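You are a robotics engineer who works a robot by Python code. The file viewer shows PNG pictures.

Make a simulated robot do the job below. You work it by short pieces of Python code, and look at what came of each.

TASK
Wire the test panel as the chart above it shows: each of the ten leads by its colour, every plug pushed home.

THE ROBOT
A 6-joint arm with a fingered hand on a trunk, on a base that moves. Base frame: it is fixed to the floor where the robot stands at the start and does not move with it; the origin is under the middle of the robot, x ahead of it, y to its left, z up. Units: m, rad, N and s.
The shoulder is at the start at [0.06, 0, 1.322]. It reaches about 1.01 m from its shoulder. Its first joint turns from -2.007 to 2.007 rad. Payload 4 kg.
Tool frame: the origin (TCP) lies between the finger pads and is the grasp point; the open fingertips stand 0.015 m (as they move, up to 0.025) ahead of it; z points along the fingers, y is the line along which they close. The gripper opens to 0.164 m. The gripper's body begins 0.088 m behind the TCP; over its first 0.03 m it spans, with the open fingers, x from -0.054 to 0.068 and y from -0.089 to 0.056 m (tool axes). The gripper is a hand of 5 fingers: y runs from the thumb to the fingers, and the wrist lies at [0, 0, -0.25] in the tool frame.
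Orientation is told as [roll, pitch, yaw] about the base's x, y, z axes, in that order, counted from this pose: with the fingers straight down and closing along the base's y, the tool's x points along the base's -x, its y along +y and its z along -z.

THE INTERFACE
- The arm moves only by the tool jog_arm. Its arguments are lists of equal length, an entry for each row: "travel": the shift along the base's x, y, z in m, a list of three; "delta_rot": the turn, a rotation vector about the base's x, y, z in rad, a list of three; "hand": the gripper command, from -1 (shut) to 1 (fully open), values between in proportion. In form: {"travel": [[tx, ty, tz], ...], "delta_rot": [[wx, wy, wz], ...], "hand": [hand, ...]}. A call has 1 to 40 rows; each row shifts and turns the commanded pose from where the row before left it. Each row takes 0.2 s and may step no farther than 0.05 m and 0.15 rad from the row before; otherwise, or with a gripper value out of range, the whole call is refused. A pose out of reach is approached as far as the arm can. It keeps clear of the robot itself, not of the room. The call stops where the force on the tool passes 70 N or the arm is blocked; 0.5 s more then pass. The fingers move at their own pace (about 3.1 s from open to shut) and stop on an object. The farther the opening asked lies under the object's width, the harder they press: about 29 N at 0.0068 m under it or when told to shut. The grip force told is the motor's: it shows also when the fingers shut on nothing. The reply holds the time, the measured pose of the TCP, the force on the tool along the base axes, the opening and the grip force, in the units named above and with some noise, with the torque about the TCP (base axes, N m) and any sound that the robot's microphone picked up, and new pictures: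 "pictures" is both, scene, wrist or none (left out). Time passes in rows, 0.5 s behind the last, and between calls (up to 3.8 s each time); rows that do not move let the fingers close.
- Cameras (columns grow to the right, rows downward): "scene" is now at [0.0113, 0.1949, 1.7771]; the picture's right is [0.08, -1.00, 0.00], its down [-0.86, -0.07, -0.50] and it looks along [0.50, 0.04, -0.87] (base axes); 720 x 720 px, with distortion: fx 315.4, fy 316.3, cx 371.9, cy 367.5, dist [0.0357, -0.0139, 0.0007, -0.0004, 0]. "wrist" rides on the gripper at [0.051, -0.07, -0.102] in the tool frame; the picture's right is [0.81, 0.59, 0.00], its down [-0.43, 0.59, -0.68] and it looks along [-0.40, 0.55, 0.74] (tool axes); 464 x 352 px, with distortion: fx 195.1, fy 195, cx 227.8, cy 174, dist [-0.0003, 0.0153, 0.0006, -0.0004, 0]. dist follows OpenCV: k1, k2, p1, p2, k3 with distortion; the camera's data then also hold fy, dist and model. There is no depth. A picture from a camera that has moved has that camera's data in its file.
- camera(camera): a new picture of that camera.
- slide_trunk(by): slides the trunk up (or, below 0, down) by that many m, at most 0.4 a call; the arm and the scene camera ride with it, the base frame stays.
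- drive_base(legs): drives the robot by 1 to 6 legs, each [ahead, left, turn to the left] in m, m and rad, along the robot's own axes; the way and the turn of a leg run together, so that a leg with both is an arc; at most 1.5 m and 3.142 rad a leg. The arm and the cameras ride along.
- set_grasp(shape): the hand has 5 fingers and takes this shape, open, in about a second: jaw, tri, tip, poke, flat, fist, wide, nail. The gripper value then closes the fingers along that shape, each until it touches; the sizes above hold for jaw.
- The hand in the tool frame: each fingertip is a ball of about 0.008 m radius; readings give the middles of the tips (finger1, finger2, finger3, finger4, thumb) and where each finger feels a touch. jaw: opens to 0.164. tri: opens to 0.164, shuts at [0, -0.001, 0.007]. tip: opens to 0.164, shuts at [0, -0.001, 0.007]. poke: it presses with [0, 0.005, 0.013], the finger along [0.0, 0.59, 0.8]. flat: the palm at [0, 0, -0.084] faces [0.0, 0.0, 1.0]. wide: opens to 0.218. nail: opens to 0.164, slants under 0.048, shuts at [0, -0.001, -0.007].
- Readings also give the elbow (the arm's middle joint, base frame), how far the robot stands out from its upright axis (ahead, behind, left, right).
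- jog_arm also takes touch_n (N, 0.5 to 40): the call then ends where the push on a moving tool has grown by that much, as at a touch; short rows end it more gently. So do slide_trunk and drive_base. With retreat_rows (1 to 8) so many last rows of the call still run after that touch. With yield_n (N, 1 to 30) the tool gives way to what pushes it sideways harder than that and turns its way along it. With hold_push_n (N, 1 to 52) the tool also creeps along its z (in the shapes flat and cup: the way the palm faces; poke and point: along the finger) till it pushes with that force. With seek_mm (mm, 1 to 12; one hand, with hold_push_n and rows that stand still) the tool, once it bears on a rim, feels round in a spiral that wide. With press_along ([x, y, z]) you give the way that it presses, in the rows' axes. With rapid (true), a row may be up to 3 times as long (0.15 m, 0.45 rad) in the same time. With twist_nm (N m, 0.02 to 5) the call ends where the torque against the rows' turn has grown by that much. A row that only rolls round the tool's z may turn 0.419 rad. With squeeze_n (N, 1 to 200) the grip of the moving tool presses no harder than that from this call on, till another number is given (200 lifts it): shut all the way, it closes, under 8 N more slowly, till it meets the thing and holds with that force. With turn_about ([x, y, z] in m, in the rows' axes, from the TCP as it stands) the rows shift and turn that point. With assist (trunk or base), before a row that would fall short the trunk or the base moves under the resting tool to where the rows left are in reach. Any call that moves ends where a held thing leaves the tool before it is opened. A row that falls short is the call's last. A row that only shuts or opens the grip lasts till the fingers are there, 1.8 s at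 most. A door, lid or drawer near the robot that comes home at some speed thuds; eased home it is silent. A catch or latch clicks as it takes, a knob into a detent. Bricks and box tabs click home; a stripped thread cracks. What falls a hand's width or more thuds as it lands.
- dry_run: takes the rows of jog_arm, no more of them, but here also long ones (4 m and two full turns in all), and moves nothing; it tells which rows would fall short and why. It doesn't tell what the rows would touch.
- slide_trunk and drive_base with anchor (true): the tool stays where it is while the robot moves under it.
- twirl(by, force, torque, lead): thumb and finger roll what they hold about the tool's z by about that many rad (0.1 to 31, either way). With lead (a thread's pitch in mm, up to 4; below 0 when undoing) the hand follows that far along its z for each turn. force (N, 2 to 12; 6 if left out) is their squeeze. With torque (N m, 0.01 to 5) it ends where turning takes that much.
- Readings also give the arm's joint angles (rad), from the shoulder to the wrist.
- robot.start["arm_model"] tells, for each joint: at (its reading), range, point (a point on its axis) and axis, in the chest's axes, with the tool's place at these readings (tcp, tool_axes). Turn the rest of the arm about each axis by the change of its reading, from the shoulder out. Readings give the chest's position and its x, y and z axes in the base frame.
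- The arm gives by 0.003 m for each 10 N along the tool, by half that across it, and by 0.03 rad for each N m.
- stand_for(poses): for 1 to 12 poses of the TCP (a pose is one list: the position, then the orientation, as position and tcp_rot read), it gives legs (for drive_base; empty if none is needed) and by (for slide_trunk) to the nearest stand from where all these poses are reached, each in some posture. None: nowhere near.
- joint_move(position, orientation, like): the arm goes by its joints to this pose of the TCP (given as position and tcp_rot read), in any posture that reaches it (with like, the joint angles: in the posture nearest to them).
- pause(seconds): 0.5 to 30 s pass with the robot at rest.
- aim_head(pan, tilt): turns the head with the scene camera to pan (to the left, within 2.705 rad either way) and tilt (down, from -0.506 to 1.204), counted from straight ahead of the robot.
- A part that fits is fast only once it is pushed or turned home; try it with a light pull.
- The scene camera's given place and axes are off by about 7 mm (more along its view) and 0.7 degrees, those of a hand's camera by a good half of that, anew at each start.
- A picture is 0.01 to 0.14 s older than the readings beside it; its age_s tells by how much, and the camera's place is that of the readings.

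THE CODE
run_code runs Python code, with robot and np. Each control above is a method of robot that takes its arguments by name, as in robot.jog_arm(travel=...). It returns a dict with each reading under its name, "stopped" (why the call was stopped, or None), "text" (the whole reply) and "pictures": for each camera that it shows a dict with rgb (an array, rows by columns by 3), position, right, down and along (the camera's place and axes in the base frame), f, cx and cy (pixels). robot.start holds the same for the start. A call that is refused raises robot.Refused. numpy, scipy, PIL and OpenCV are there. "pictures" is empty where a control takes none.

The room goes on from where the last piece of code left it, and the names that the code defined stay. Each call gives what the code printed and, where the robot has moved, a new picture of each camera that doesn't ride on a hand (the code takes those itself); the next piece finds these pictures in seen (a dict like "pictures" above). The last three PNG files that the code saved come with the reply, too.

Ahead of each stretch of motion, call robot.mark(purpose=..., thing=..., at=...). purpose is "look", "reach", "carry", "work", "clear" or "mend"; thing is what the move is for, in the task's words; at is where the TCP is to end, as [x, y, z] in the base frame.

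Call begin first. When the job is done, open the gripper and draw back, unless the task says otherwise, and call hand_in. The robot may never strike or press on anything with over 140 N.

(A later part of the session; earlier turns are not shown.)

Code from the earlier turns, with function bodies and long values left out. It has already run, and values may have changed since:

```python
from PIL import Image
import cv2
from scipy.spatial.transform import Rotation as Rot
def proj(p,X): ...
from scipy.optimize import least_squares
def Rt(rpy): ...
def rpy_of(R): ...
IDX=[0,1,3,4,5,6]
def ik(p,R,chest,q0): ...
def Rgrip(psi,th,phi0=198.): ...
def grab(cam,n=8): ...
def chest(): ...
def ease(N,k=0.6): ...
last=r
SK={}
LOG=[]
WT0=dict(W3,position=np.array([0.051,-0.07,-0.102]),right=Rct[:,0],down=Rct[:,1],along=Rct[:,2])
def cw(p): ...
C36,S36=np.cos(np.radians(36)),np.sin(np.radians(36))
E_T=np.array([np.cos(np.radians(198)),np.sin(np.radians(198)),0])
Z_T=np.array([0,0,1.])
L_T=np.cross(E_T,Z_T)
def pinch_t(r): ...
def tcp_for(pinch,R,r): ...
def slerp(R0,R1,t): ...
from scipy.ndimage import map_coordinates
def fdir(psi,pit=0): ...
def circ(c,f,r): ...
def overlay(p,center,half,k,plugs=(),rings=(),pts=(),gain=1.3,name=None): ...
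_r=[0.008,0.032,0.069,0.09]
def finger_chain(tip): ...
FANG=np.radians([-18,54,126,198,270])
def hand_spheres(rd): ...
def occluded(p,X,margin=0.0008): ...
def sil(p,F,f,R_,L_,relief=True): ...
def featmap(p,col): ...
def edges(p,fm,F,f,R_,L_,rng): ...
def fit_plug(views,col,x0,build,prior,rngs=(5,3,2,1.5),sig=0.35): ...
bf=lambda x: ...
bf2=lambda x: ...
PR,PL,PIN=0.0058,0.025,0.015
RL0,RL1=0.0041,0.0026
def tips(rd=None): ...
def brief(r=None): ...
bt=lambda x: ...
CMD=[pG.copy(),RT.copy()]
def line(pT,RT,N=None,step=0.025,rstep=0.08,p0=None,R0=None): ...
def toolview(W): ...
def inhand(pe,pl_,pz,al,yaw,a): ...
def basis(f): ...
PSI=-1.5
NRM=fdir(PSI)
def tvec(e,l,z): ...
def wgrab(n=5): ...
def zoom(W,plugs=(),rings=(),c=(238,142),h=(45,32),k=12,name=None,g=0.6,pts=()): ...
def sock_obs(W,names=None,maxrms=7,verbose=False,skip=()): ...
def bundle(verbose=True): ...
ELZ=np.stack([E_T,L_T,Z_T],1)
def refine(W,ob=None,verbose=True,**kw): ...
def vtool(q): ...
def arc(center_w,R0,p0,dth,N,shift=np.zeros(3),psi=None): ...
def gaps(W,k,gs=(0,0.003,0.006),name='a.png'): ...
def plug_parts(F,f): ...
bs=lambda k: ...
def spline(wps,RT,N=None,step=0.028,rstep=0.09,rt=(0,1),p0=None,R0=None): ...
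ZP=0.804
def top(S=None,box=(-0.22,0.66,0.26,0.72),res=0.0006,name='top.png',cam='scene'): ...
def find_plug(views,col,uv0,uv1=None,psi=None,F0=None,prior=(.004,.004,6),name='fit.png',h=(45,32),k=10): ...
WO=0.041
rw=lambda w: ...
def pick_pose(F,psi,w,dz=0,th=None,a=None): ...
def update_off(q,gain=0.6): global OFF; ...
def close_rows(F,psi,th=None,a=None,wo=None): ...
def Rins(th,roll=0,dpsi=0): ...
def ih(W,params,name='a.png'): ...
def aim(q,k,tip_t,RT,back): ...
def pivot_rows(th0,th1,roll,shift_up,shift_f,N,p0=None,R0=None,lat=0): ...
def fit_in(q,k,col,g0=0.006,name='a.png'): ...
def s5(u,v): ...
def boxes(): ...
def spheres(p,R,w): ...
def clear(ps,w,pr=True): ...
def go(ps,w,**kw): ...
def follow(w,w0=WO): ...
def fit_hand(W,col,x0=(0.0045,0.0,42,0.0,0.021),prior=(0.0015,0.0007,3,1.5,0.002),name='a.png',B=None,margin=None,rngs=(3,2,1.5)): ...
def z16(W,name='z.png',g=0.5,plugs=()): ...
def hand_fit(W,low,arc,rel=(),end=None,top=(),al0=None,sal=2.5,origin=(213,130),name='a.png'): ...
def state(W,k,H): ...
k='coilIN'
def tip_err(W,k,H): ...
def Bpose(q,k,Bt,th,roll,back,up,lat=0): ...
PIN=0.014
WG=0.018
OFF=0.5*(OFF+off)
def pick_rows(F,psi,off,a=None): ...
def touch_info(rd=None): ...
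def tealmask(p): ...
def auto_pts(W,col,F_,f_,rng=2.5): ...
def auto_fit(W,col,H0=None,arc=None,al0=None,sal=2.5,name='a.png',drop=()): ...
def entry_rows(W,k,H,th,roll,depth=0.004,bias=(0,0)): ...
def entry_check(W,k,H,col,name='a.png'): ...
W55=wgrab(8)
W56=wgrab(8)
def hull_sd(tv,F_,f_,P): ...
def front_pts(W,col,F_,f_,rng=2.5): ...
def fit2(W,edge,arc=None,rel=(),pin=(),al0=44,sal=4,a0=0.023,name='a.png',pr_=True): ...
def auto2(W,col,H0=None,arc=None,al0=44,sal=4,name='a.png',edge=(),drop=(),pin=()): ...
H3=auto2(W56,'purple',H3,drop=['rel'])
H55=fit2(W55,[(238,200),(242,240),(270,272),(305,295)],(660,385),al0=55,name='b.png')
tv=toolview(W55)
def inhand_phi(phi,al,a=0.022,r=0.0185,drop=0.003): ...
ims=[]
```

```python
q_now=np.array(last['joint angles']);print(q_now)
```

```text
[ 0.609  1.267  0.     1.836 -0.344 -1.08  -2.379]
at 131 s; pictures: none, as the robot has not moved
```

```python
ch=chest();print(ch)
def RinsP(th,roll,phi): return Rot.from_rotvec(-np.radians(roll)*NRM).as_matrix()@Rgrip(PSI,th,phi)
for phi,dq in((198,0),(270,1.257),(342,2.513)):
    print('phi',phi)
    best=None
    for sg in(1,-1):
        q0=q_now.copy();q0[6]=np.clip(q0[6]+sg*dq,-3,3);q,e=ik(SK['coilIN']-0.035*NRM+[0,0,0.017],RinsP(48,0,phi),ch,q0)
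        if best is None or e<best[1]-1e-4: best=(q,e)
    qb=best[0]
    for kk in ('coilE','stPU','batP','lampE','keyIN','fuseIN'):
        for th in(46,68):
            q,e=ik(SK[kk]-0.035*NRM+[0,0,0.017],RinsP(th,0,phi),ch,qb);print('  ',kk,th,q[IDX].round(2),round(e,4))
    for nm,F,psi in(('brown',(0.6,-0.1),-10),('white',(0.537,0.21),-15),('black',(0.444,0.346),95),('pink',(0.51,0.405),-55),('yellow',(0.61,0.55),0),('blue',(0.43,0.035),178)):
        R=Rgrip(psi,40,phi);p=np.r_[F,0.825];q,e=ik(p,R,ch,qb);print('  ',nm,q[IDX].round(2),round(e,4))
```

```text
[0.0026 0.2757 1.3218]
phi 198
   coilE 46 [ 0.74  1.18  1.65 -1.   -0.6  -1.53] 0.0
   coilE 68 [ 0.82  1.36  1.6  -0.85 -1.07 -1.74] 0.0
   stPU 46 [ 0.23  1.13  1.98 -0.21 -0.78 -1.88] 0.0
   stPU 68 [ 0.27  1.35  1.93 -0.23 -1.32 -1.92] 0.0
   batP 46 [-0.6   1.16  1.85  0.71 -0.7  -2.01] 0.0
   batP 68 [-0.67  1.37  1.78  0.7  -1.19 -1.88] 0.0
   lampE 46 [ 0.67  0.77  1.97 -1.02 -0.52 -1.41] 0.0
   lampE 68 [ 0.74  0.93  2.   -0.78 -1.04 -1.73] 0.0
   keyIN 46 [-0.18  0.66  2.25  0.27 -0.58 -1.97] 0.0
   keyIN 68 [-0.21  0.88  2.29  0.24 -1.21 -1.88] 0.0
   fuseIN 46 [-0.56  0.72  2.02  0.96 -0.51 -2.35] 0.0
   fuseIN 68 [-0.63  0.89  2.06  0.71 -1.04 -2.02] 0.0
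   brown [ 0.74  1.27  1.55 -0.89 -0.45 -1.5 ] 0.0
   white [ 0.07  1.18  2.11  0.17 -0.84 -1.85] 0.0
   black [ 0.22  1.19  1.89 -1.94 -0.72 -1.8 ] 0.0
   pink [-0.64  1.21  1.78  1.77 -0.72 -2.11] 0.0
   yellow [-0.62  1.24  1.68  0.84 -0.53 -2.15] 0.0
   blue [ 0.57  1.21  1.61 -2.86 -0.77 -2.53] 0.1793
phi 270
   coilE 46 [ 0.74  1.18  1.65 -1.   -0.6  -2.78] 0.0
   coilE 68 [ 0.82  1.36  1.6  -0.85 -1.07 -3.  ] 0.0
   stPU 46 [ 0.27  1.12  1.96 -0.36 -0.72 -3.  ] 0.0254
   stPU 68 [ 0.29  1.34  1.9  -0.3  -1.26 -3.  ] 0.05
   batP 46 [-0.54  1.17  1.91  0.45 -0.76 -3.  ] 0.0417
   batP 68 [-0.65  1.37  1.83  0.62 -1.24 -3.  ] 0.0325
   lampE 46 [ 0.67  0.77  1.97 -1.02 -0.52 -2.66] 0.0
   lampE 68 [ 0.74  0.94  2.   -0.78 -1.04 -2.99] 0.0
   keyIN 46 [-0.1   0.66  2.26  0.   -0.57 -3.  ] 0.0326
   keyIN 68 [-0.19  0.9   2.3   0.17 -1.25 -3.  ] 0.0374
   fuseIN 46 [-0.44  0.71  2.11  0.3  -0.52 -3.  ] 0.0657
   fuseIN 68 [-0.57  0.92  2.13  0.51 -1.14 -3.  ] 0.0586
   brown [ 0.74  1.27  1.55 -0.89 -0.45 -2.75] 0.0
   white [ 0.09  1.18  2.12  0.08 -0.85 -3.  ] 0.0248
   black [ 0.21  1.19  1.88 -1.98 -0.72 -3.  ] 0.0063
   pink [-0.64  1.2   1.91  1.46 -0.7  -3.  ] 0.0428
   yellow [-0.55  1.23  1.76  0.42 -0.58 -3.  ] 0.0488
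   blue [ 0.41  1.53  0.99 -2.86 -1.41 -3.  ] 0.2557
phi 342
   coilE 46 [ 0.74  1.18  1.65 -1.   -0.6   2.24] 0.0
   coilE 68 [ 0.82  1.36  1.6  -0.85 -1.07  2.03] 0.0
   stPU 46 [ 0.23  1.13  1.98 -0.21 -0.78  1.89] 0.0
   stPU 68 [ 0.27  1.35  1.93 -0.23 -1.32  1.85] 0.0
   batP 46 [-0.6   1.16  1.85  0.71 -0.7   1.76] 0.0
   batP 68 [-0.67  1.37  1.78  0.7  -1.19  1.89] 0.0
   lampE 46 [ 0.67  0.77  1.97 -1.02 -0.52  2.36] 0.0
   lampE 68 [ 0.74  0.94  2.   -0.78 -1.04  2.04] 0.0
   keyIN 46 [-0.18  0.66  2.25  0.27 -0.58  1.8 ] 0.0
   keyIN 68 [-0.21  0.88  2.29  0.24 -1.21  1.89] 0.0
   fuseIN 46 [-0.56  0.72  2.02  0.96 -0.51  1.43] 0.0
   fuseIN 68 [-0.63  0.89  2.06  0.71 -1.04  1.75] 0.0
   brown [ 0.74  1.27  1.55 -0.89 -0.45  2.27] 0.0
   white [ 0.07  1.18  2.11  0.17 -0.84  1.92] 0.0
   black [ 0.22  1.19  1.89 -1.94 -0.72  1.97] 0.0
   pink [-0.64  1.21  1.78  1.77 -0.72  1.66] 0.0
   yellow [-0.62  1.24  1.68  0.84 -0.53  1.62] 0.0
   blue [ 0.57  1.21  1.61 -2.86 -0.77  1.24] 0.1793
at 131 s; pictures: none, as the robot has not moved
```

```python
S=grab('scene',10);top(S)
```

```text
at 131 s; pictures: top.png
```

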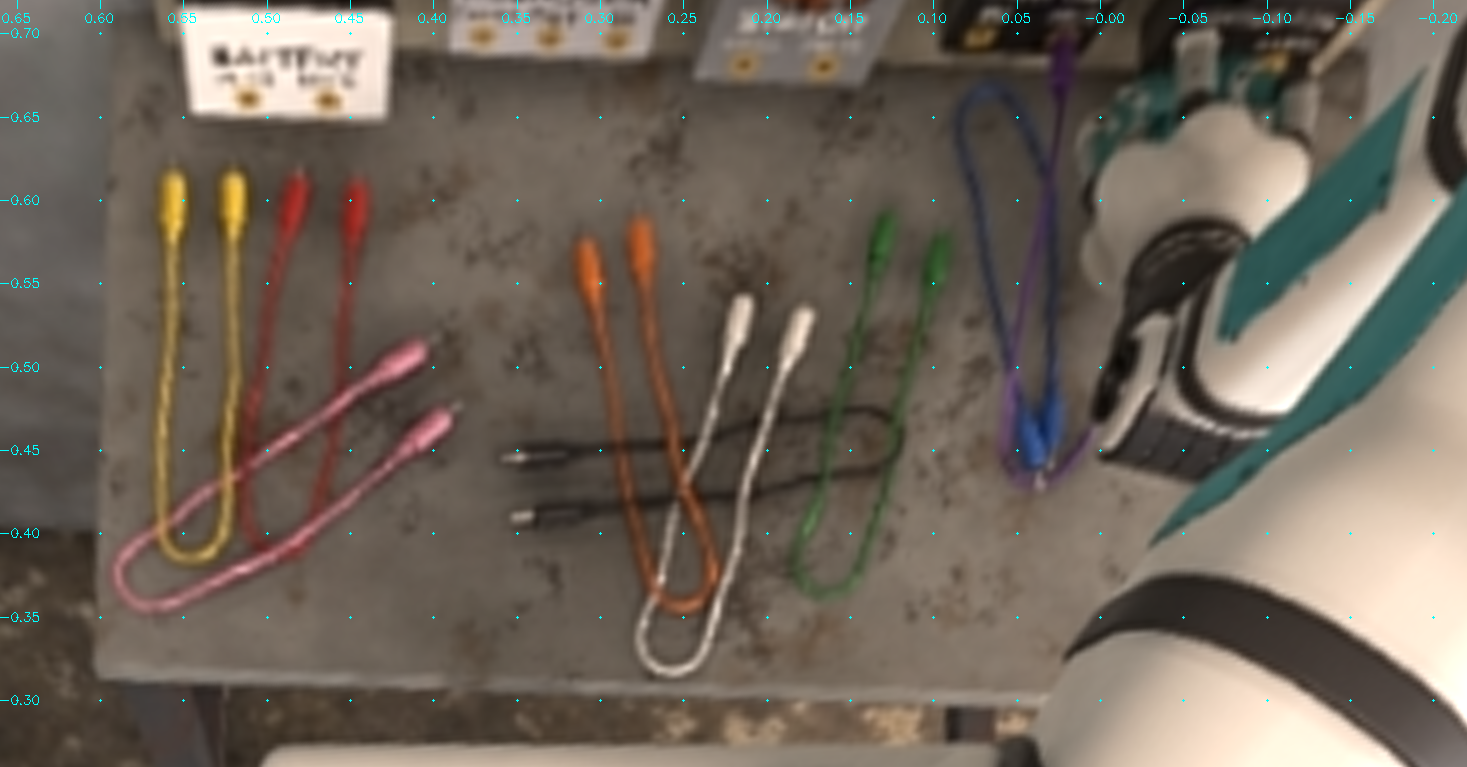

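```python
Fd=np.array([0.574,-0.024,ZP])
p1,R1=pick_pose(Fd,PSI,WG,0.010,42,0.021);p1=p1-OFF
ps=spline([CMD[0]+[-0.022,0,-0.004],p1],R1,step=0.016,rstep=0.07,rt=(0.1,1))
ws=[WG]*len(ps)
for dz,w in((0.005,WG),(0.002,WG),(0.001,WG),(0.001,0.024),(0.002,0.030),(0.003,0.036),(0.006,WO),(0.016,WO)):
    p,R=pick_pose(Fd,PSI,w,dz,42,0.021);ps.append((p-OFF,R));ws.append(w)
clear(ps,ws);print(len(ps))
robot.mark(purpose='mend',thing='purple plug, set down for a new grip',at=list(map(float,ps[-1][0])))
r=go(ps,ws);brief()
W57=wgrab(5);refine(W57)
zoom(W57['q'],c=(232,150),h=(110,85),k=5,g=0.6,name='a.png');
```

```text
clearance mm {'barrel': (np.float64(11.0), 0), 'table': (np.float64(-1.2), 14)} of 20
20
   cmd-meas mm [ 2.9 -0.9 -2.1] rot mrad [ 0. -1.  5.]
{'time_s': 135.0, 'position': [0.5637, -0.0239, 0.8443], 'contact_force': [-0.3, -0.2, -1.3], 'ft_torque': [-0.02, -0.02, 0.03], 'width': 0.042, 'grasp_force': 0.0, 'stopped': None} {}
 r [30.9 29.5 29.  27.2 27.9] z [6.3 5.8 6.4 6.  7.2]
refine ['spIN'] [-0.1 -0.2  0.   0.1 -0.1  0. ] max res 0.1
at 135 s; pictures: scene, a.png
```

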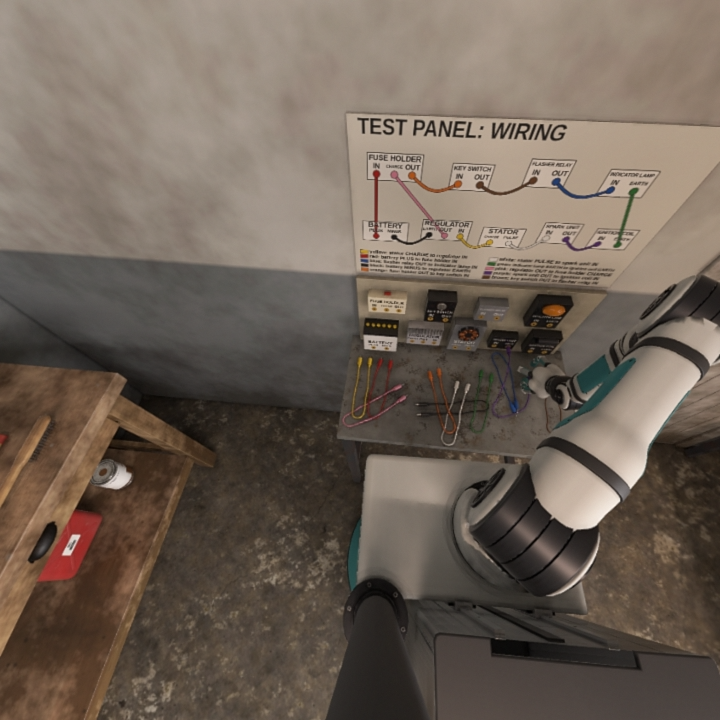

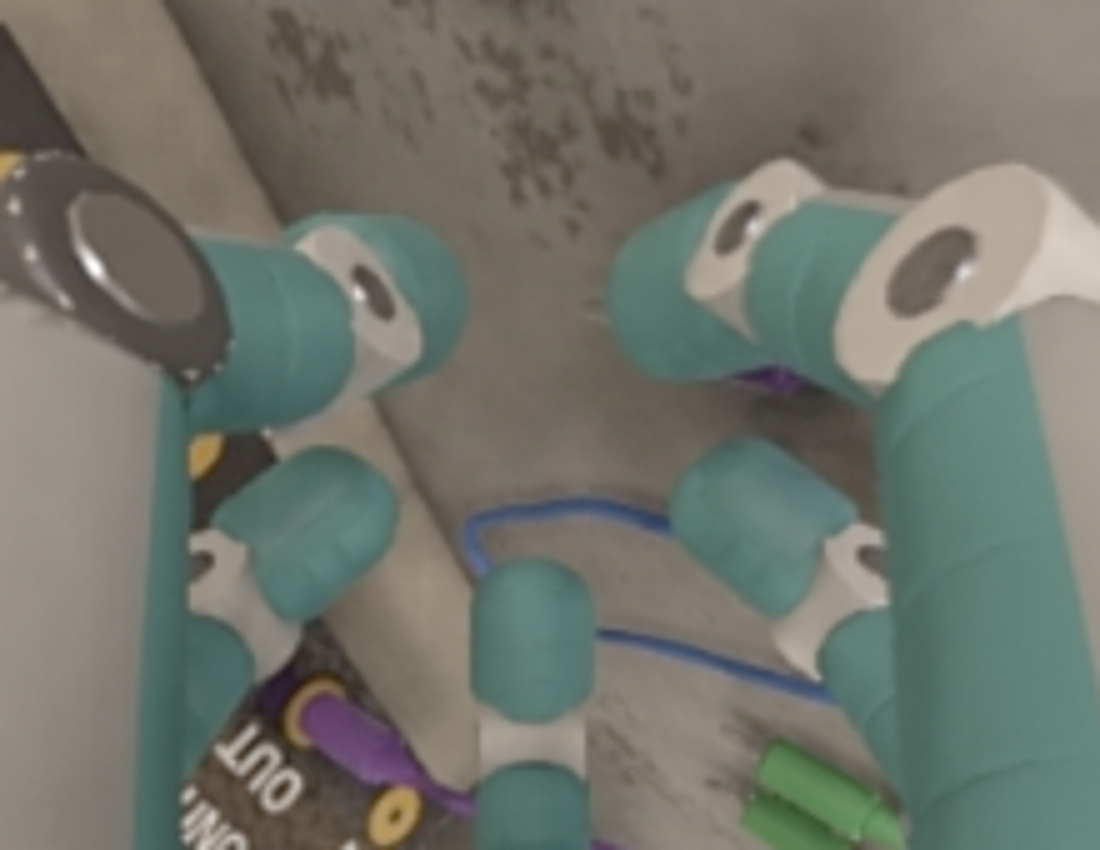

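```python
print(E_T,L_T,_r,FANG)
PHI=342.;PF=(2,3)
E_T=np.array([np.cos(np.radians(PHI)),np.sin(np.radians(PHI)),0]);L_T=np.cross(E_T,Z_T);ELZ=np.stack([E_T,L_T,Z_T],1);PIV=tvec(-0.015,0,0.010)
_Rgrip=Rgrip
def Rgrip(psi,th,phi0=None): return _Rgrip(psi,th,PHI if phi0 is None else phi0)
def Bof(rd):
    T=np.array(rd['fingertips']);return (T[PF[0]]+T[PF[1]])/2
def touch_info(rd=None):
    rd=rd or last;t=rd.get('touch');T=np.array(rd['fingertips'])@ELZ*1e3
    s='T %s %s r %s g %.1f'%(T[PF[0]].round(1),T[PF[1]].round(1),np.hypot(T[:,0],T[:,1]).round(1),rd['grasp_force'])
    if t:
        for j in range(5):
            if t[j]: s+=' | o%d %s'%(j+1,(np.array(t[j])@ELZ*1e3-T[j]).round(1))
    print(s)
for al in(38,42,46,50,55,60,66):
    out=[]
    for w in(0.018,0.012,0.006):
        r_=rw(w);rd=dict(position=[0,0,0],tcp_rot=rpy_of(np.eye(3)),fingertips=[[r_*np.cos(a),r_*np.sin(a),0.0065] for a in FANG]);H=hand_spheres(rd)
        F_,f_=inhand_phi(PHI,al,a=0.0,r=0.0175,drop=0.003)
        d=(H[:,:3]-F_)@f_+H[:,3];i=d.argmax();out.append((round(d[i]*1e3,1),i%30))
    print(al,out)
```

```text
[-0.9511 -0.309   0.    ] [-0.309   0.9511  0.    ] [0.008, 0.032, 0.069, 0.09] [-0.3142  0.9425  2.1991  3.4558  4.7124]
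38 [(np.float64(40.6), np.int64(9)), (np.float64(39.6), np.int64(19)), (np.float64(38.8), np.int64(19))]
42 [(np.float64(38.0), np.int64(9)), (np.float64(36.0), np.int64(9)), (np.float64(34.1), np.int64(9))]
46 [(np.float64(35.2), np.int64(9)), (np.float64(33.4), np.int64(9)), (np.float64(31.6), np.int64(9))]
50 [(np.float64(32.3), np.int64(9)), (np.float64(30.6), np.int64(9)), (np.float64(29.0), np.int64(10))]
55 [(np.float64(28.5), np.int64(9)), (np.float64(27.0), np.int64(9)), (np.float64(25.6), np.int64(10))]
60 [(np.float64(24.5), np.int64(9)), (np.float64(23.3), np.int64(9)), (np.float64(22.1), np.int64(9))]
66 [(np.float64(20.1), np.int64(0)), (np.float64(18.9), np.int64(0)), (np.float64(17.8), np.int64(9))]
at 135 s; pictures: none, as the robot has not moved
```

```python
p1,R1=pick_pose(Fd,PSI,WO,0.018,42,0.022);p1=p1-OFF
p0,R0=CMD[0].copy(),CMD[1].copy()
ang=Rot.from_matrix(R0.T@R1).as_rotvec();print(ang)
tot=ang[2]-2*np.pi*np.sign(ang[2]);print(tot)
ps=[]
for t in ease(13):
    ps.append((p0+(p1-p0)*t+np.array([0,0,0.012])*min(1,4*t,4*(1-t)),R0@Rot.from_rotvec([0,0,tot*t]).as_matrix()))
ps[-1]=(p1,R1)
print(np.round(np.diff(np.r_[0,ease(13)])*tot,2))
clear(ps,WO)
q=np.array(last['joint angles'])
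for p,R in ps: q,e=ik(p,R,chest(),q);print(q[IDX].round(2),round(e,4))
```

```text
[ 0.      0.     -2.5133]
3.7699111843077513
[0.15 0.22 0.28 0.32 0.35 0.37 0.38 0.37 0.35 0.32 0.28 0.22 0.15]
clearance mm {'table': (np.float64(14.4), 0)} of 13
[ 0.72  1.17  1.8  -0.84 -0.61 -1.55] 0.0
[ 0.72  1.17  1.8  -0.84 -0.61 -1.32] 0.0
[ 0.72  1.16  1.81 -0.84 -0.61 -1.04] 0.0
[ 0.72  1.15  1.82 -0.84 -0.6  -0.72] 0.0
[ 0.72  1.14  1.82 -0.84 -0.6  -0.36] 0.0
[ 0.72  1.14  1.82 -0.84 -0.6   0.01] 0.0
[ 0.72  1.14  1.82 -0.84 -0.6   0.38] 0.0
[ 0.72  1.14  1.82 -0.84 -0.6   0.75] 0.0
[ 0.72  1.14  1.82 -0.84 -0.6   1.1 ] 0.0
[ 0.72  1.15  1.82 -0.84 -0.61  1.42] 0.0
[ 0.72  1.16  1.81 -0.84 -0.61  1.7 ] 0.0
[ 0.72  1.17  1.8  -0.84 -0.61  1.92] 0.0
[ 0.72  1.17  1.8  -0.83 -0.61  2.07] 0.0
at 135 s; pictures: none, as the robot has not moved
```

```python
steps=[0.1,0.145]+[0.3]+[(tot-0.1-0.145-0.3-0.3-0.145-0.1)/7]*7+[0.3,0.145,0.1];print(steps)
up=p0+[0,0,0.012];ps=[];a=0
for i,s in enumerate(steps):
    a+=s;p=p0+[0,0,0.007] if i==0 else up if i<len(steps)-2 else (up+p1)/2 if i==len(steps)-2 else p1
    ps.append((p,R0@Rot.from_rotvec([0,0,a]).as_matrix()))
clear(ps,WO)
robot.mark(purpose='reach',thing='purple plug',at=list(map(float,p1)))
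r=go(ps,WO);brief();print(r['joint angles'])
W58=wgrab(6);refine(W58)
Image.fromarray(W58['rgb']).resize((928,704),Image.BICUBIC).save('w.png')
F,psi=find_plug([W58['q']],'purple',None,F0=Fd,psi=PSI)
```

```text
[0.1, 0.145, 0.3, np.float64(0.38284445490110736), np.float64(0.38284445490110736), np.float64(0.38284445490110736), np.float64(0.38284445490110736), np.float64(0.38284445490110736), np.float64(0.38284445490110736), np.float64(0.38284445490110736), 0.3, 0.145, 0.1]
clearance mm {} of 13
   cmd-meas mm [ 2.1 -0.1 -2. ] rot mrad [-9.  2.  6.]
{'time_s': 138.1, 'position': [0.5635, -0.0247, 0.8462], 'contact_force': [-0.2, 0.0, 0.9], 'ft_torque': [0.03, -0.01, 0.01], 'width': 0.0421, 'grasp_force': 0.1, 'stopped': None} {}
 r [28.  29.1 29.  27.2 29.2] z [6.3 6.9 6.4 6.  7. ]
[0.726, 1.168, 0.0, 1.806, -0.848, -0.618, 2.086]
refine ['coilIN'] [ 0.6  0.5  0.1 -0.1  0.2  0.1] max res 0.3
plug purple [ 0.5723 -0.0265  0.804 ] -4.2 sd [0.0001 0.0002 0.4594] ([32], 0.2)
at 138 s; pictures: scene, w.png, fit.png
```

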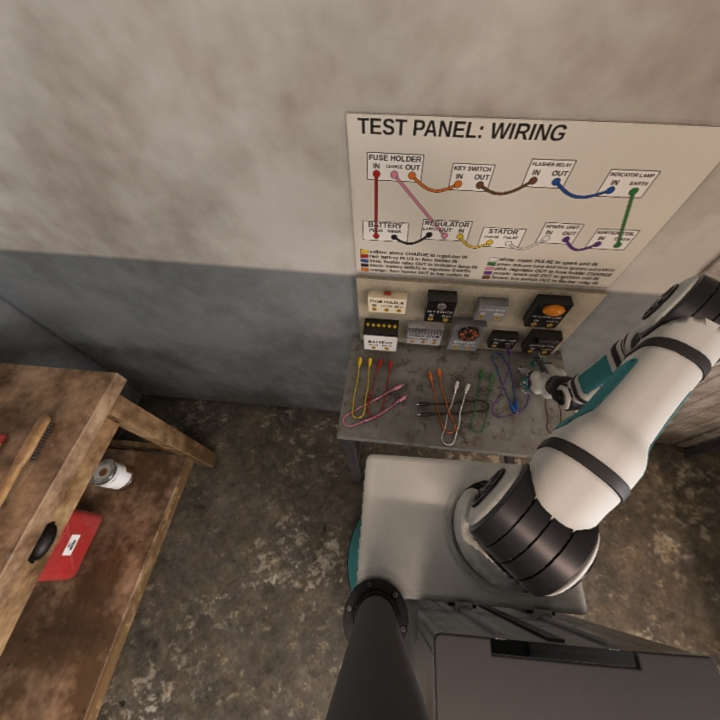

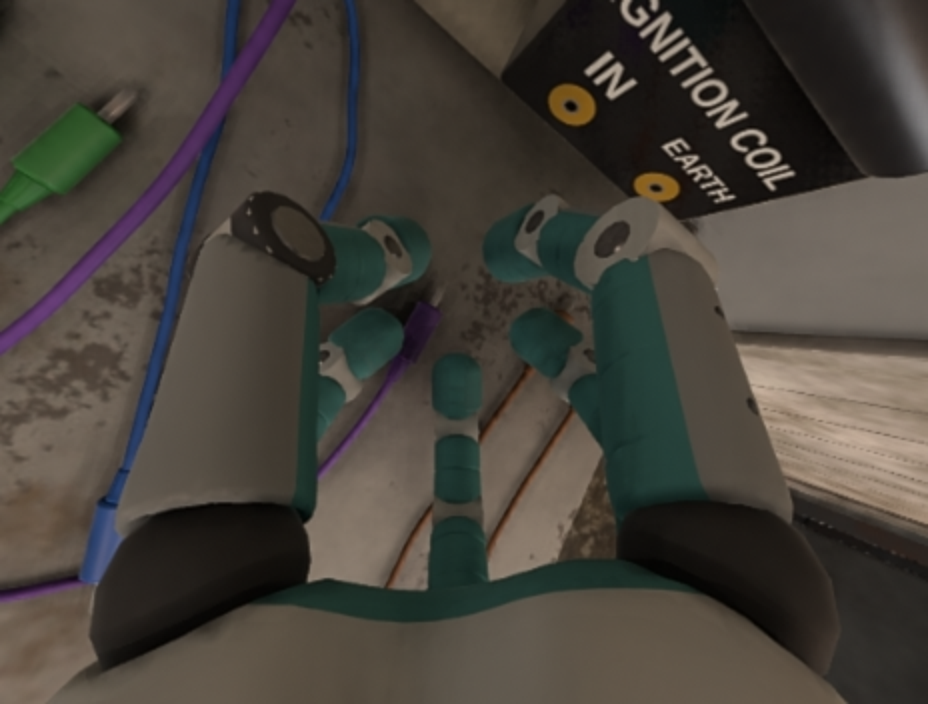

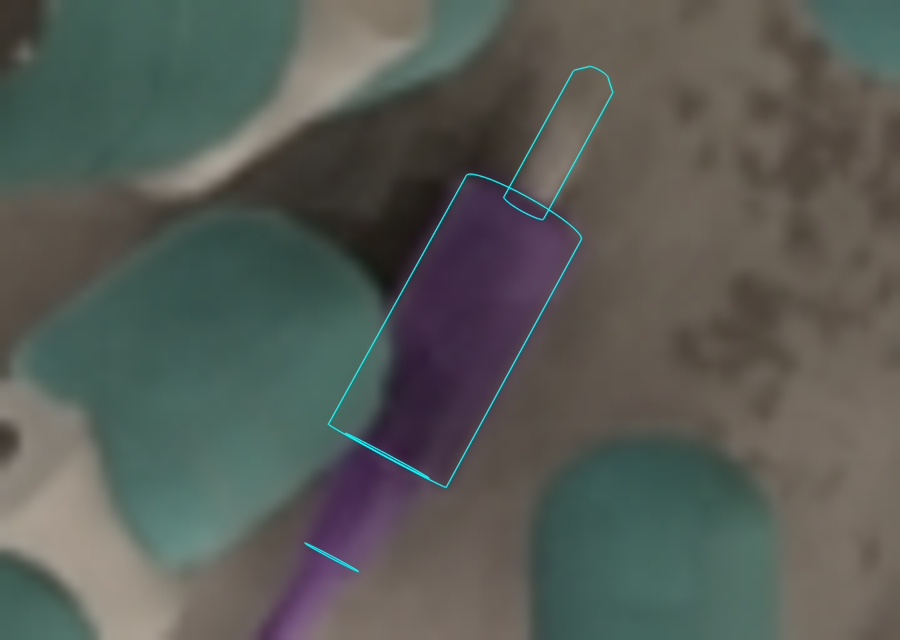

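```python
update_off(W58['q'],0.5)
WG=0.015;APIN=0.020
def pick_rows(F,psi,off=None,a=None,th=None):
    off=OFF if off is None else off
    ws=[WO,WO,0.037,0.033,0.029,0.025,0.0215,0.018,WG,WG];ps=[]
    for i,w in enumerate(ws):
        p,R=pick_pose(F,psi,max(w,0.0185),0.002 if i==0 else 0,th,a);ps.append((p-np.r_[off[:2],OFF[2]],R))
    return ps,ws
pk,ws=pick_rows(F,psi)
ap=line(pk[0][0],pk[0][1],N=4)[:-1]
robot.mark(purpose='reach',thing='purple plug',at=list(map(float,pk[-1][0])))
r=go(ap+pk,[WO]*len(ap)+ws,squeeze_n=2.5);brief();touch_info()
W59=wgrab(6);refine(W59)
F2,psi2=find_plug([W59['q']],'purple',None,F0=F,psi=psi)
P,R=vtool(W59['q']);print('a',(F2-(P+R@Bof(last)))@fdir(psi2),'B height',(P+R@Bof(last))[2]-ZP)
```

```text
vis-cmd [-2.7 -0.5  2.4] OFF [-2.   0.3  1.7]
   cmd-meas mm [ 2.8 -0.4 -1.5] rot mrad [-4.  2. -2.]
{'time_s': 145.8, 'position': [0.557, -0.0253, 0.8209], 'contact_force': [0.1, -0.5, 3.3], 'ft_torque': [0.05, 0.03, 0.02], 'width': 0.0266, 'grasp_force': 2.8, 'stopped': None} {'mean force': [0.01, -0.08, 2.84], 'touch': [None, None, [-0.0149, 0.0131, 0.0076], [-0.0201, -0.0031, 0.0082], None]}
 r [17.3 17.8 18.9 16.8 19.1] z [5.  4.6 4.4 5.4 5.9]
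T [-13.9 -12.8   4.4] [-12.8  10.9   5.4] r [17.3 17.8 18.9 16.8 19.1] g 2.8 | o3 [-4.3  5.   3.2] | o4 [-5.4 -1.7  2.8]
refine ['coilIN', 'coilE'] [ 0.8  0.7 -0.1 -0.2  0.2  0.2] max res 0.4
plug purple [ 0.5729 -0.0274  0.804 ] -4.0 sd [0.0002 0.0002 0.6858] ([15], 0.21)
a 0.022408493404862253 B height 0.00430423350985687
at 146 s; pictures: scene, fit.png
```

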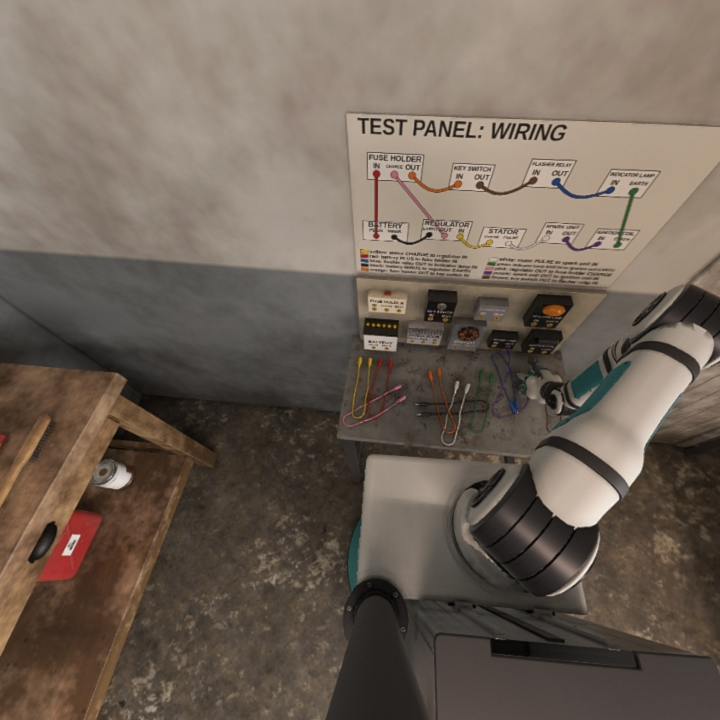

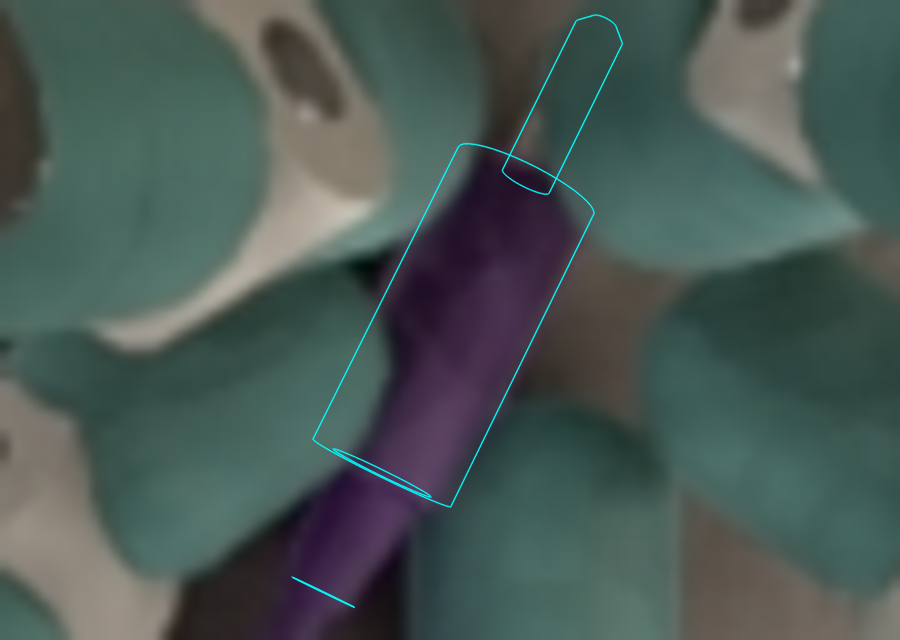

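```python
def buildC(rd):
    B=Bof(rd);Be=B@E_T
    def b(x):
        al=np.radians(x[2]);return inhand(Be-x[0]*np.sin(al),x[1],B[2]+x[0]*np.cos(al),x[2],x[3],x[4])+(PR,PL)
    return b,B
def zC(W,plugs=(),name='a.png',rings=(),tv=None,g=0.55,pts=()):
    return zoom(toolview(W) if tv is None else tv,plugs,rings,c=(226,148),h=(32,30),k=14,g=g,name=name,pts=pts)
def fitC(W,col,al0=42,sal=2.5,drop0=0.004,a0=0.0225,name='a.png',H0=None):
    tv=toolview(W);b,B=buildC(W['rd']);x0=[drop0,B@L_T,al0,0,a0 if H0 is None else H0['a']]
    x,sd,n,res=fit_plug([tv],col,x0,b,[0.0012,0.0007,sal,2,0.003],rngs=(3.5,2.5,2,1.5));F_,f_=b(x)[:2];tip=F_+PIN*f_
    print('drop %.1f lat %.1f (B %.1f) alpha %.1f yaw %.1f a %.1f'%(x[0]*1e3,x[1]*1e3,B@L_T*1e3,x[2],x[3],x[4]*1e3),'tip',np.round(tip@ELZ*1e3,1),'px',proj(tv,tip-0.002*f_).round(1),n,res)
    if name:
        q=W.get('q');rings=[];pts=[]
        im=zC(W,[(F_,f_)],None).copy();uv,nr,ok=edges(tv,featmap(tv,col),F_,f_,PR,PL,1.5)
        for u in uv[ok]: cv2.circle(im,tuple(((u-[194,118]+.5)*14-.5).astype(int).tolist()),2,(255,60,60),-1)
        Image.fromarray(im).save(name)
    return dict(tip=tip,f=f_,B=B,drop=x[0],al=x[2],a=x[4],lat=x[1],yaw=x[3])
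H=fitC(W59,'purple',sal=0.5,name=None)
k='coilIN';roll=26;TH1=52
RT=Rins(TH1,roll);pT=SK[k]-0.008*NRM-RT@H['tip']-OFF
ps=spline([CMD[0]+[0.001,0,0.018],pT-0.016*NRM+[0,0,-0.003],pT],RT,step=0.016,rstep=0.07,rt=(0.15,0.9))
clear(ps,WG);print(len(ps))
robot.mark(purpose='carry',thing='purple plug to ignition coil IN',at=list(map(float,pT)))
r=go(ps,WG);brief();touch_info()
W60=wgrab(8);refine(W60);H=fitC(W60,'purple',H0=H);tip_err(W60,k,H)
Image.fromarray(W60['rgb']).resize((928,704),Image.BICUBIC).save('w.png')
```

```text
drop 3.9 lat -0.5 (B -1.0) alpha 42.0 yaw 0.1 a 22.3 tip [11.  -0.5 32.1] px [235.9 131.9] [17] 0.17
clearance mm {'coilIN': (np.float64(11.7), 12), 'barrel': (np.float64(9.7), 12), 'table': (np.float64(1.7), 0)} of 13
13
   cmd-meas mm [ 2.6 -0.7 -0.6] rot mrad [-9.  1.  2.]
{'time_s': 149.5, 'position': [0.6062, -0.019, 0.8645], 'contact_force': [-0.3, -0.3, -0.3], 'ft_torque': [0.0, -0.01, 0.0], 'width': 0.0265, 'grasp_force': 2.5, 'stopped': None} {'touch': [None, None, [-0.0145, 0.0099, 0.0073], [-0.0184, -0.0003, 0.007], None]}
 r [17.3 17.8 18.5 18.9 19.1] z [5.  4.6 5.  5.  5.9]
T [-13.9 -12.2   5. ] [-15.1  11.4   5. ] r [17.3 17.8 18.5 18.9 19.1] g 2.5 | o3 [-3.   7.3  2.3] | o4 [-2.3 -5.5  2. ]
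refine [] [0. 0. 0. 0. 0. 0.] max res None
drop 6.3 lat -0.3 (B -0.4) alpha 43.0 yaw -0.0 a 21.9 tip [ 7.5 -0.4 34.1] px [233.  133.7] [20] 0.18
socket minus tip: fwd 8.6 left 1.8 up 4.6 | if tip is on the face along its ray: left 14.5 up 16.5
at 150 s; pictures: scene, a.png, w.png
```

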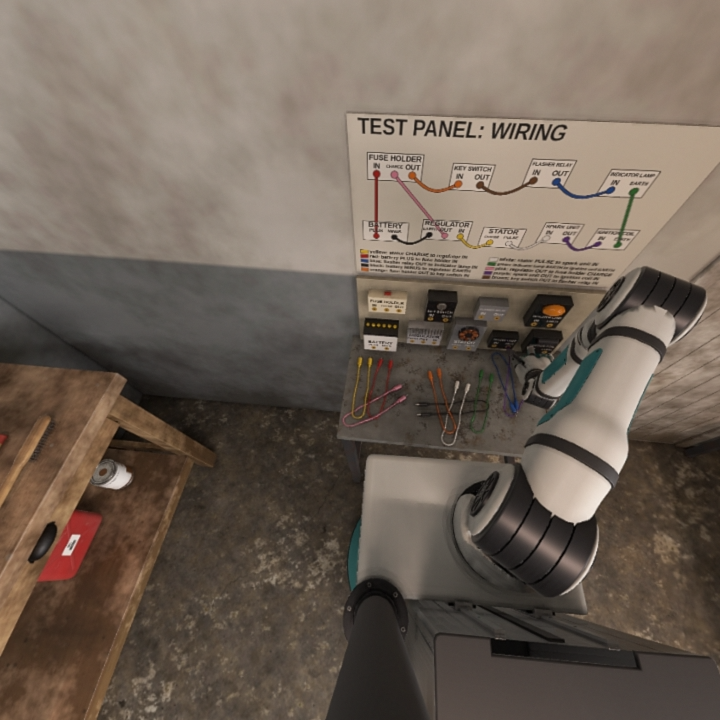

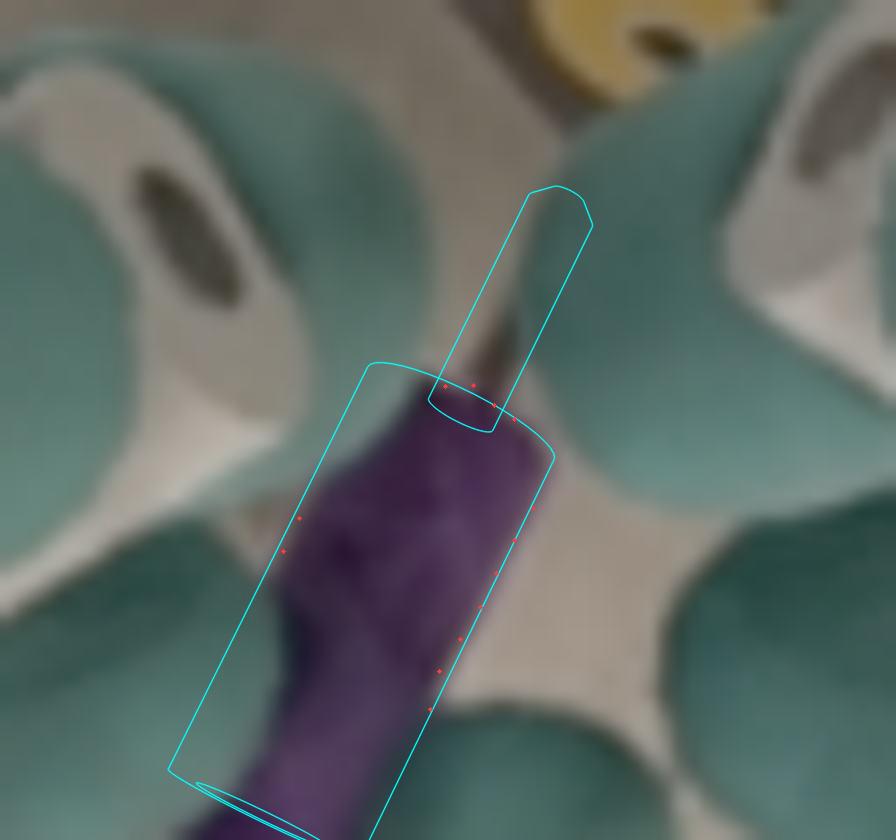

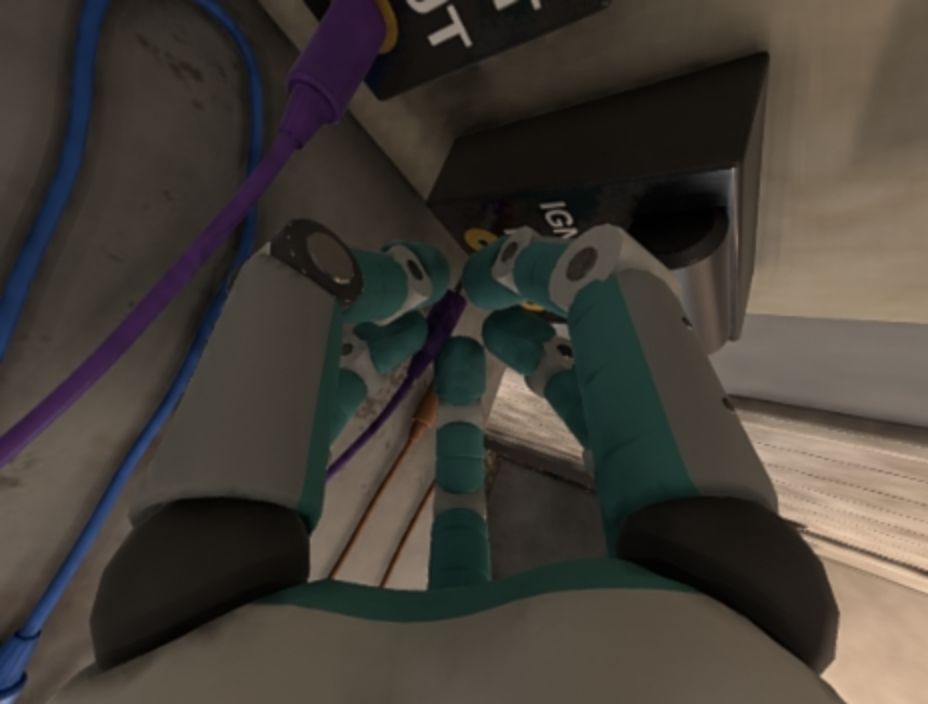

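```python
def hole_px(q,k,rad=3.5):
    uv=proj(q,SK[k]);I=q['rgbf'];Y=(I[...,0]+I[...,1])/2;best=None
    from scipy.ndimage import gaussian_filter
    G=gaussian_filter(Y,0.7);D=gaussian_filter(Y,2.0)-G
    ys,xs=np.mgrid[int(uv[1]-rad):int(uv[1]+rad)+2,int(uv[0]-rad):int(uv[0]+rad)+2];d=D[ys,xs];i=np.unravel_index(d.argmax(),d.shape);c=np.array([xs[i],ys[i]],float)
    for it in range(3):
        g=np.arange(-2,2.01,0.25);X,Yy=np.meshgrid(g,g);V=map_coordinates(D,[c[1]+Yy,c[0]+X],order=3);Wt=np.maximum(V-0.4*V.max(),0);c=c+[(Wt*X).sum()/Wt.sum(),(Wt*Yy).sum()/Wt.sum()]
    return c,d.max(),c-uv
c,s_,dv=hole_px(cw(W60),k);print(c,s_,dv)
q=refine(W60,{k:(c,0.2)})
H=fitC(W60,'purple',H0=H,drop0=0.0045,name=None);tip_err(W60,k,H)
zoom(q,[],[SK[k]],c=(240,122),h=(16,14),k=24,name='a.png');
```

```text
[241.0899 120.834 ] 22.69936414664614 [-0.2881  0.114 ]
refine ['coilIN'] [ 0.2 -0.1 -0.   0.   0.1  0. ] max res 0.1
drop 6.3 lat -0.3 (B -0.4) alpha 42.9 yaw 0.0 a 21.9 tip [ 7.5 -0.3 34. ] px [233.  133.7] [20] 0.18
socket minus tip: fwd 8.5 left 1.8 up 4.3 | if tip is on the face along its ray: left 14.4 up 16.2
at 150 s; pictures: a.png
```

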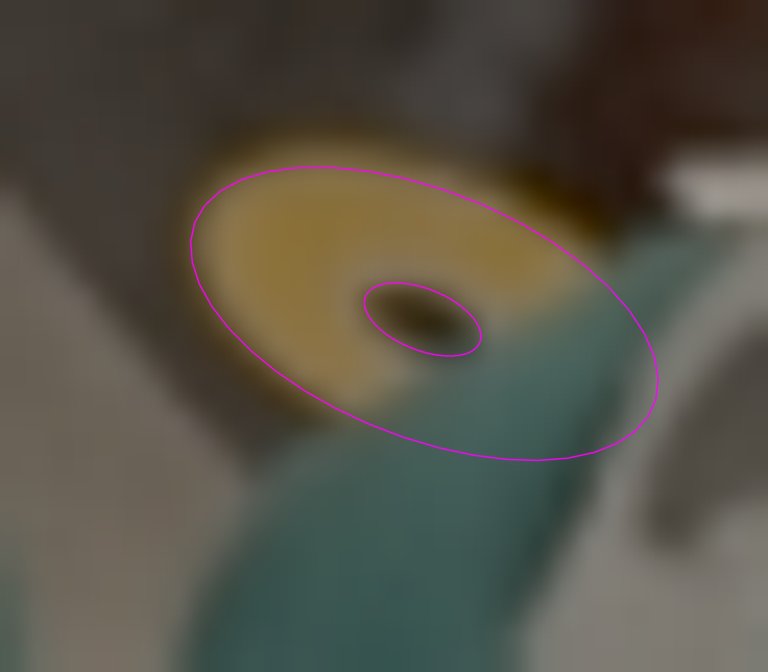

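```python
CAMT=cw(WT0)['position']
def entryC(W,k,H,RT,depth=0.0035,near=0.0,lat=0.0):
    S_t=H['tip']-0.002*H['f'];v=S_t-CAMT;S_t=S_t-near*v/np.linalg.norm(v)+lat*L_T
    p1=aim(W['q'],k,S_t,RT,0.002)   # tip just at the mouth
    ps=line(p1-0.003*NRM,RT,step=0.006)+[(p1+s_*NRM,RT) for s_ in np.r_[-0.0015,np.arange(0,depth+1e-6,depth/3),depth]]
    return ps
def rolled(roll):
    u=Rot.from_rotvec(-np.radians(roll)*NRM).as_matrix()@[0,0,1.];return u,np.cross(u,NRM)
def errC(W,k,H,roll):
    q=W['q'];P,R=vtool(q);t=P+R@(H['tip']-0.002*H['f']);u,lf=rolled(roll);d=t-SK[k]
    v=t-q['position'];v/=np.linalg.norm(v);s=(-0.002-d@NRM)/(v@NRM);d2=d+s*v
    su=-(d@u)/(v@u);d3=d+su*v
    B=P+R@Bof(W['rd'])-SK[k];f=R@H['f']
    print('tip: in %.1f up %.1f left %.1f | if on the face: up %.1f left %.1f | if at hole height: in %.1f left %.1f | B back %.1f up %.1f left %.1f | plug pitch %.1f yaw %.1f'%tuple(np.r_[np.array([d@NRM+0.002,d@u,d@lf,d2@u,d2@lf,d3@NRM+0.002,d3@lf,-B@NRM,B@u,B@lf])*1e3,np.degrees(f@u),np.degrees(f@lf)]))
errC(W60,k,H,roll)
ps=entryC(W60,k,H,RT,near=0.001);clear(ps,WG)
robot.mark(purpose='carry',thing='purple plug into ignition coil IN',at=list(map(float,ps[-1][0])))
r=go(ps,WG);brief();touch_info()
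W61=wgrab(8);refine(W61);H1=fitC(W61,'purple',H0=H,drop0=0.005,al0=H['al']);errC(W61,k,H1,roll)
zoom(W61['q'],[],[SK[k]],c=(232,135),h=(24,22),k=18,name='b.png');
```

```text
tip: in -8.5 up -5.0 left 0.3 | if on the face: up -21.6 left -6.0 | if at hole height: in -11.1 left 2.2 | B back 45.0 up -4.3 left 0.3 | plug pitch 9.2 yaw -0.3
clearance mm {'coilIN': (np.float64(-0.8), 6), 'barrel': (np.float64(5.2), 6)} of 8
   cmd-meas mm [ 3.2 -0.7 -2.6] rot mrad [-2.  2.  1.]
{'time_s': 152.3, 'position': [0.6181, -0.018, 0.8705], 'contact_force': [-0.3, 0.7, -0.7], 'ft_torque': [0.02, -0.01, 0.0], 'width': 0.0202, 'grasp_force': 2.2, 'stopped': None} {}
 r [19.1 18.6 17.6 18.8 17.7] z [7.2 6.5 6.6 7.1 6.1]
T [-13.9 -10.8   6.6] [-15.3  10.9   7.1] r [19.1 18.6 17.6 18.8 17.7] g 2.2
refine [] [0. 0. 0. 0. 0. 0.] max res None
drop 4.2 lat -1.3 (B 0.0) alpha 43.1 yaw -14.0 a 22.4 tip [  8.4 -10.1  34. ] px [242.9 138.9] [8] 0.35
tip: in 3.4 up 1.1 left -7.3 | if on the face: up 7.6 left -4.4 | if at hole height: in 3.9 left -7.8 | B back 32.3 up -0.0 left 2.4 | plug pitch 8.7 yaw -14.0
at 152 s; pictures: scene, a.png, b.png
```

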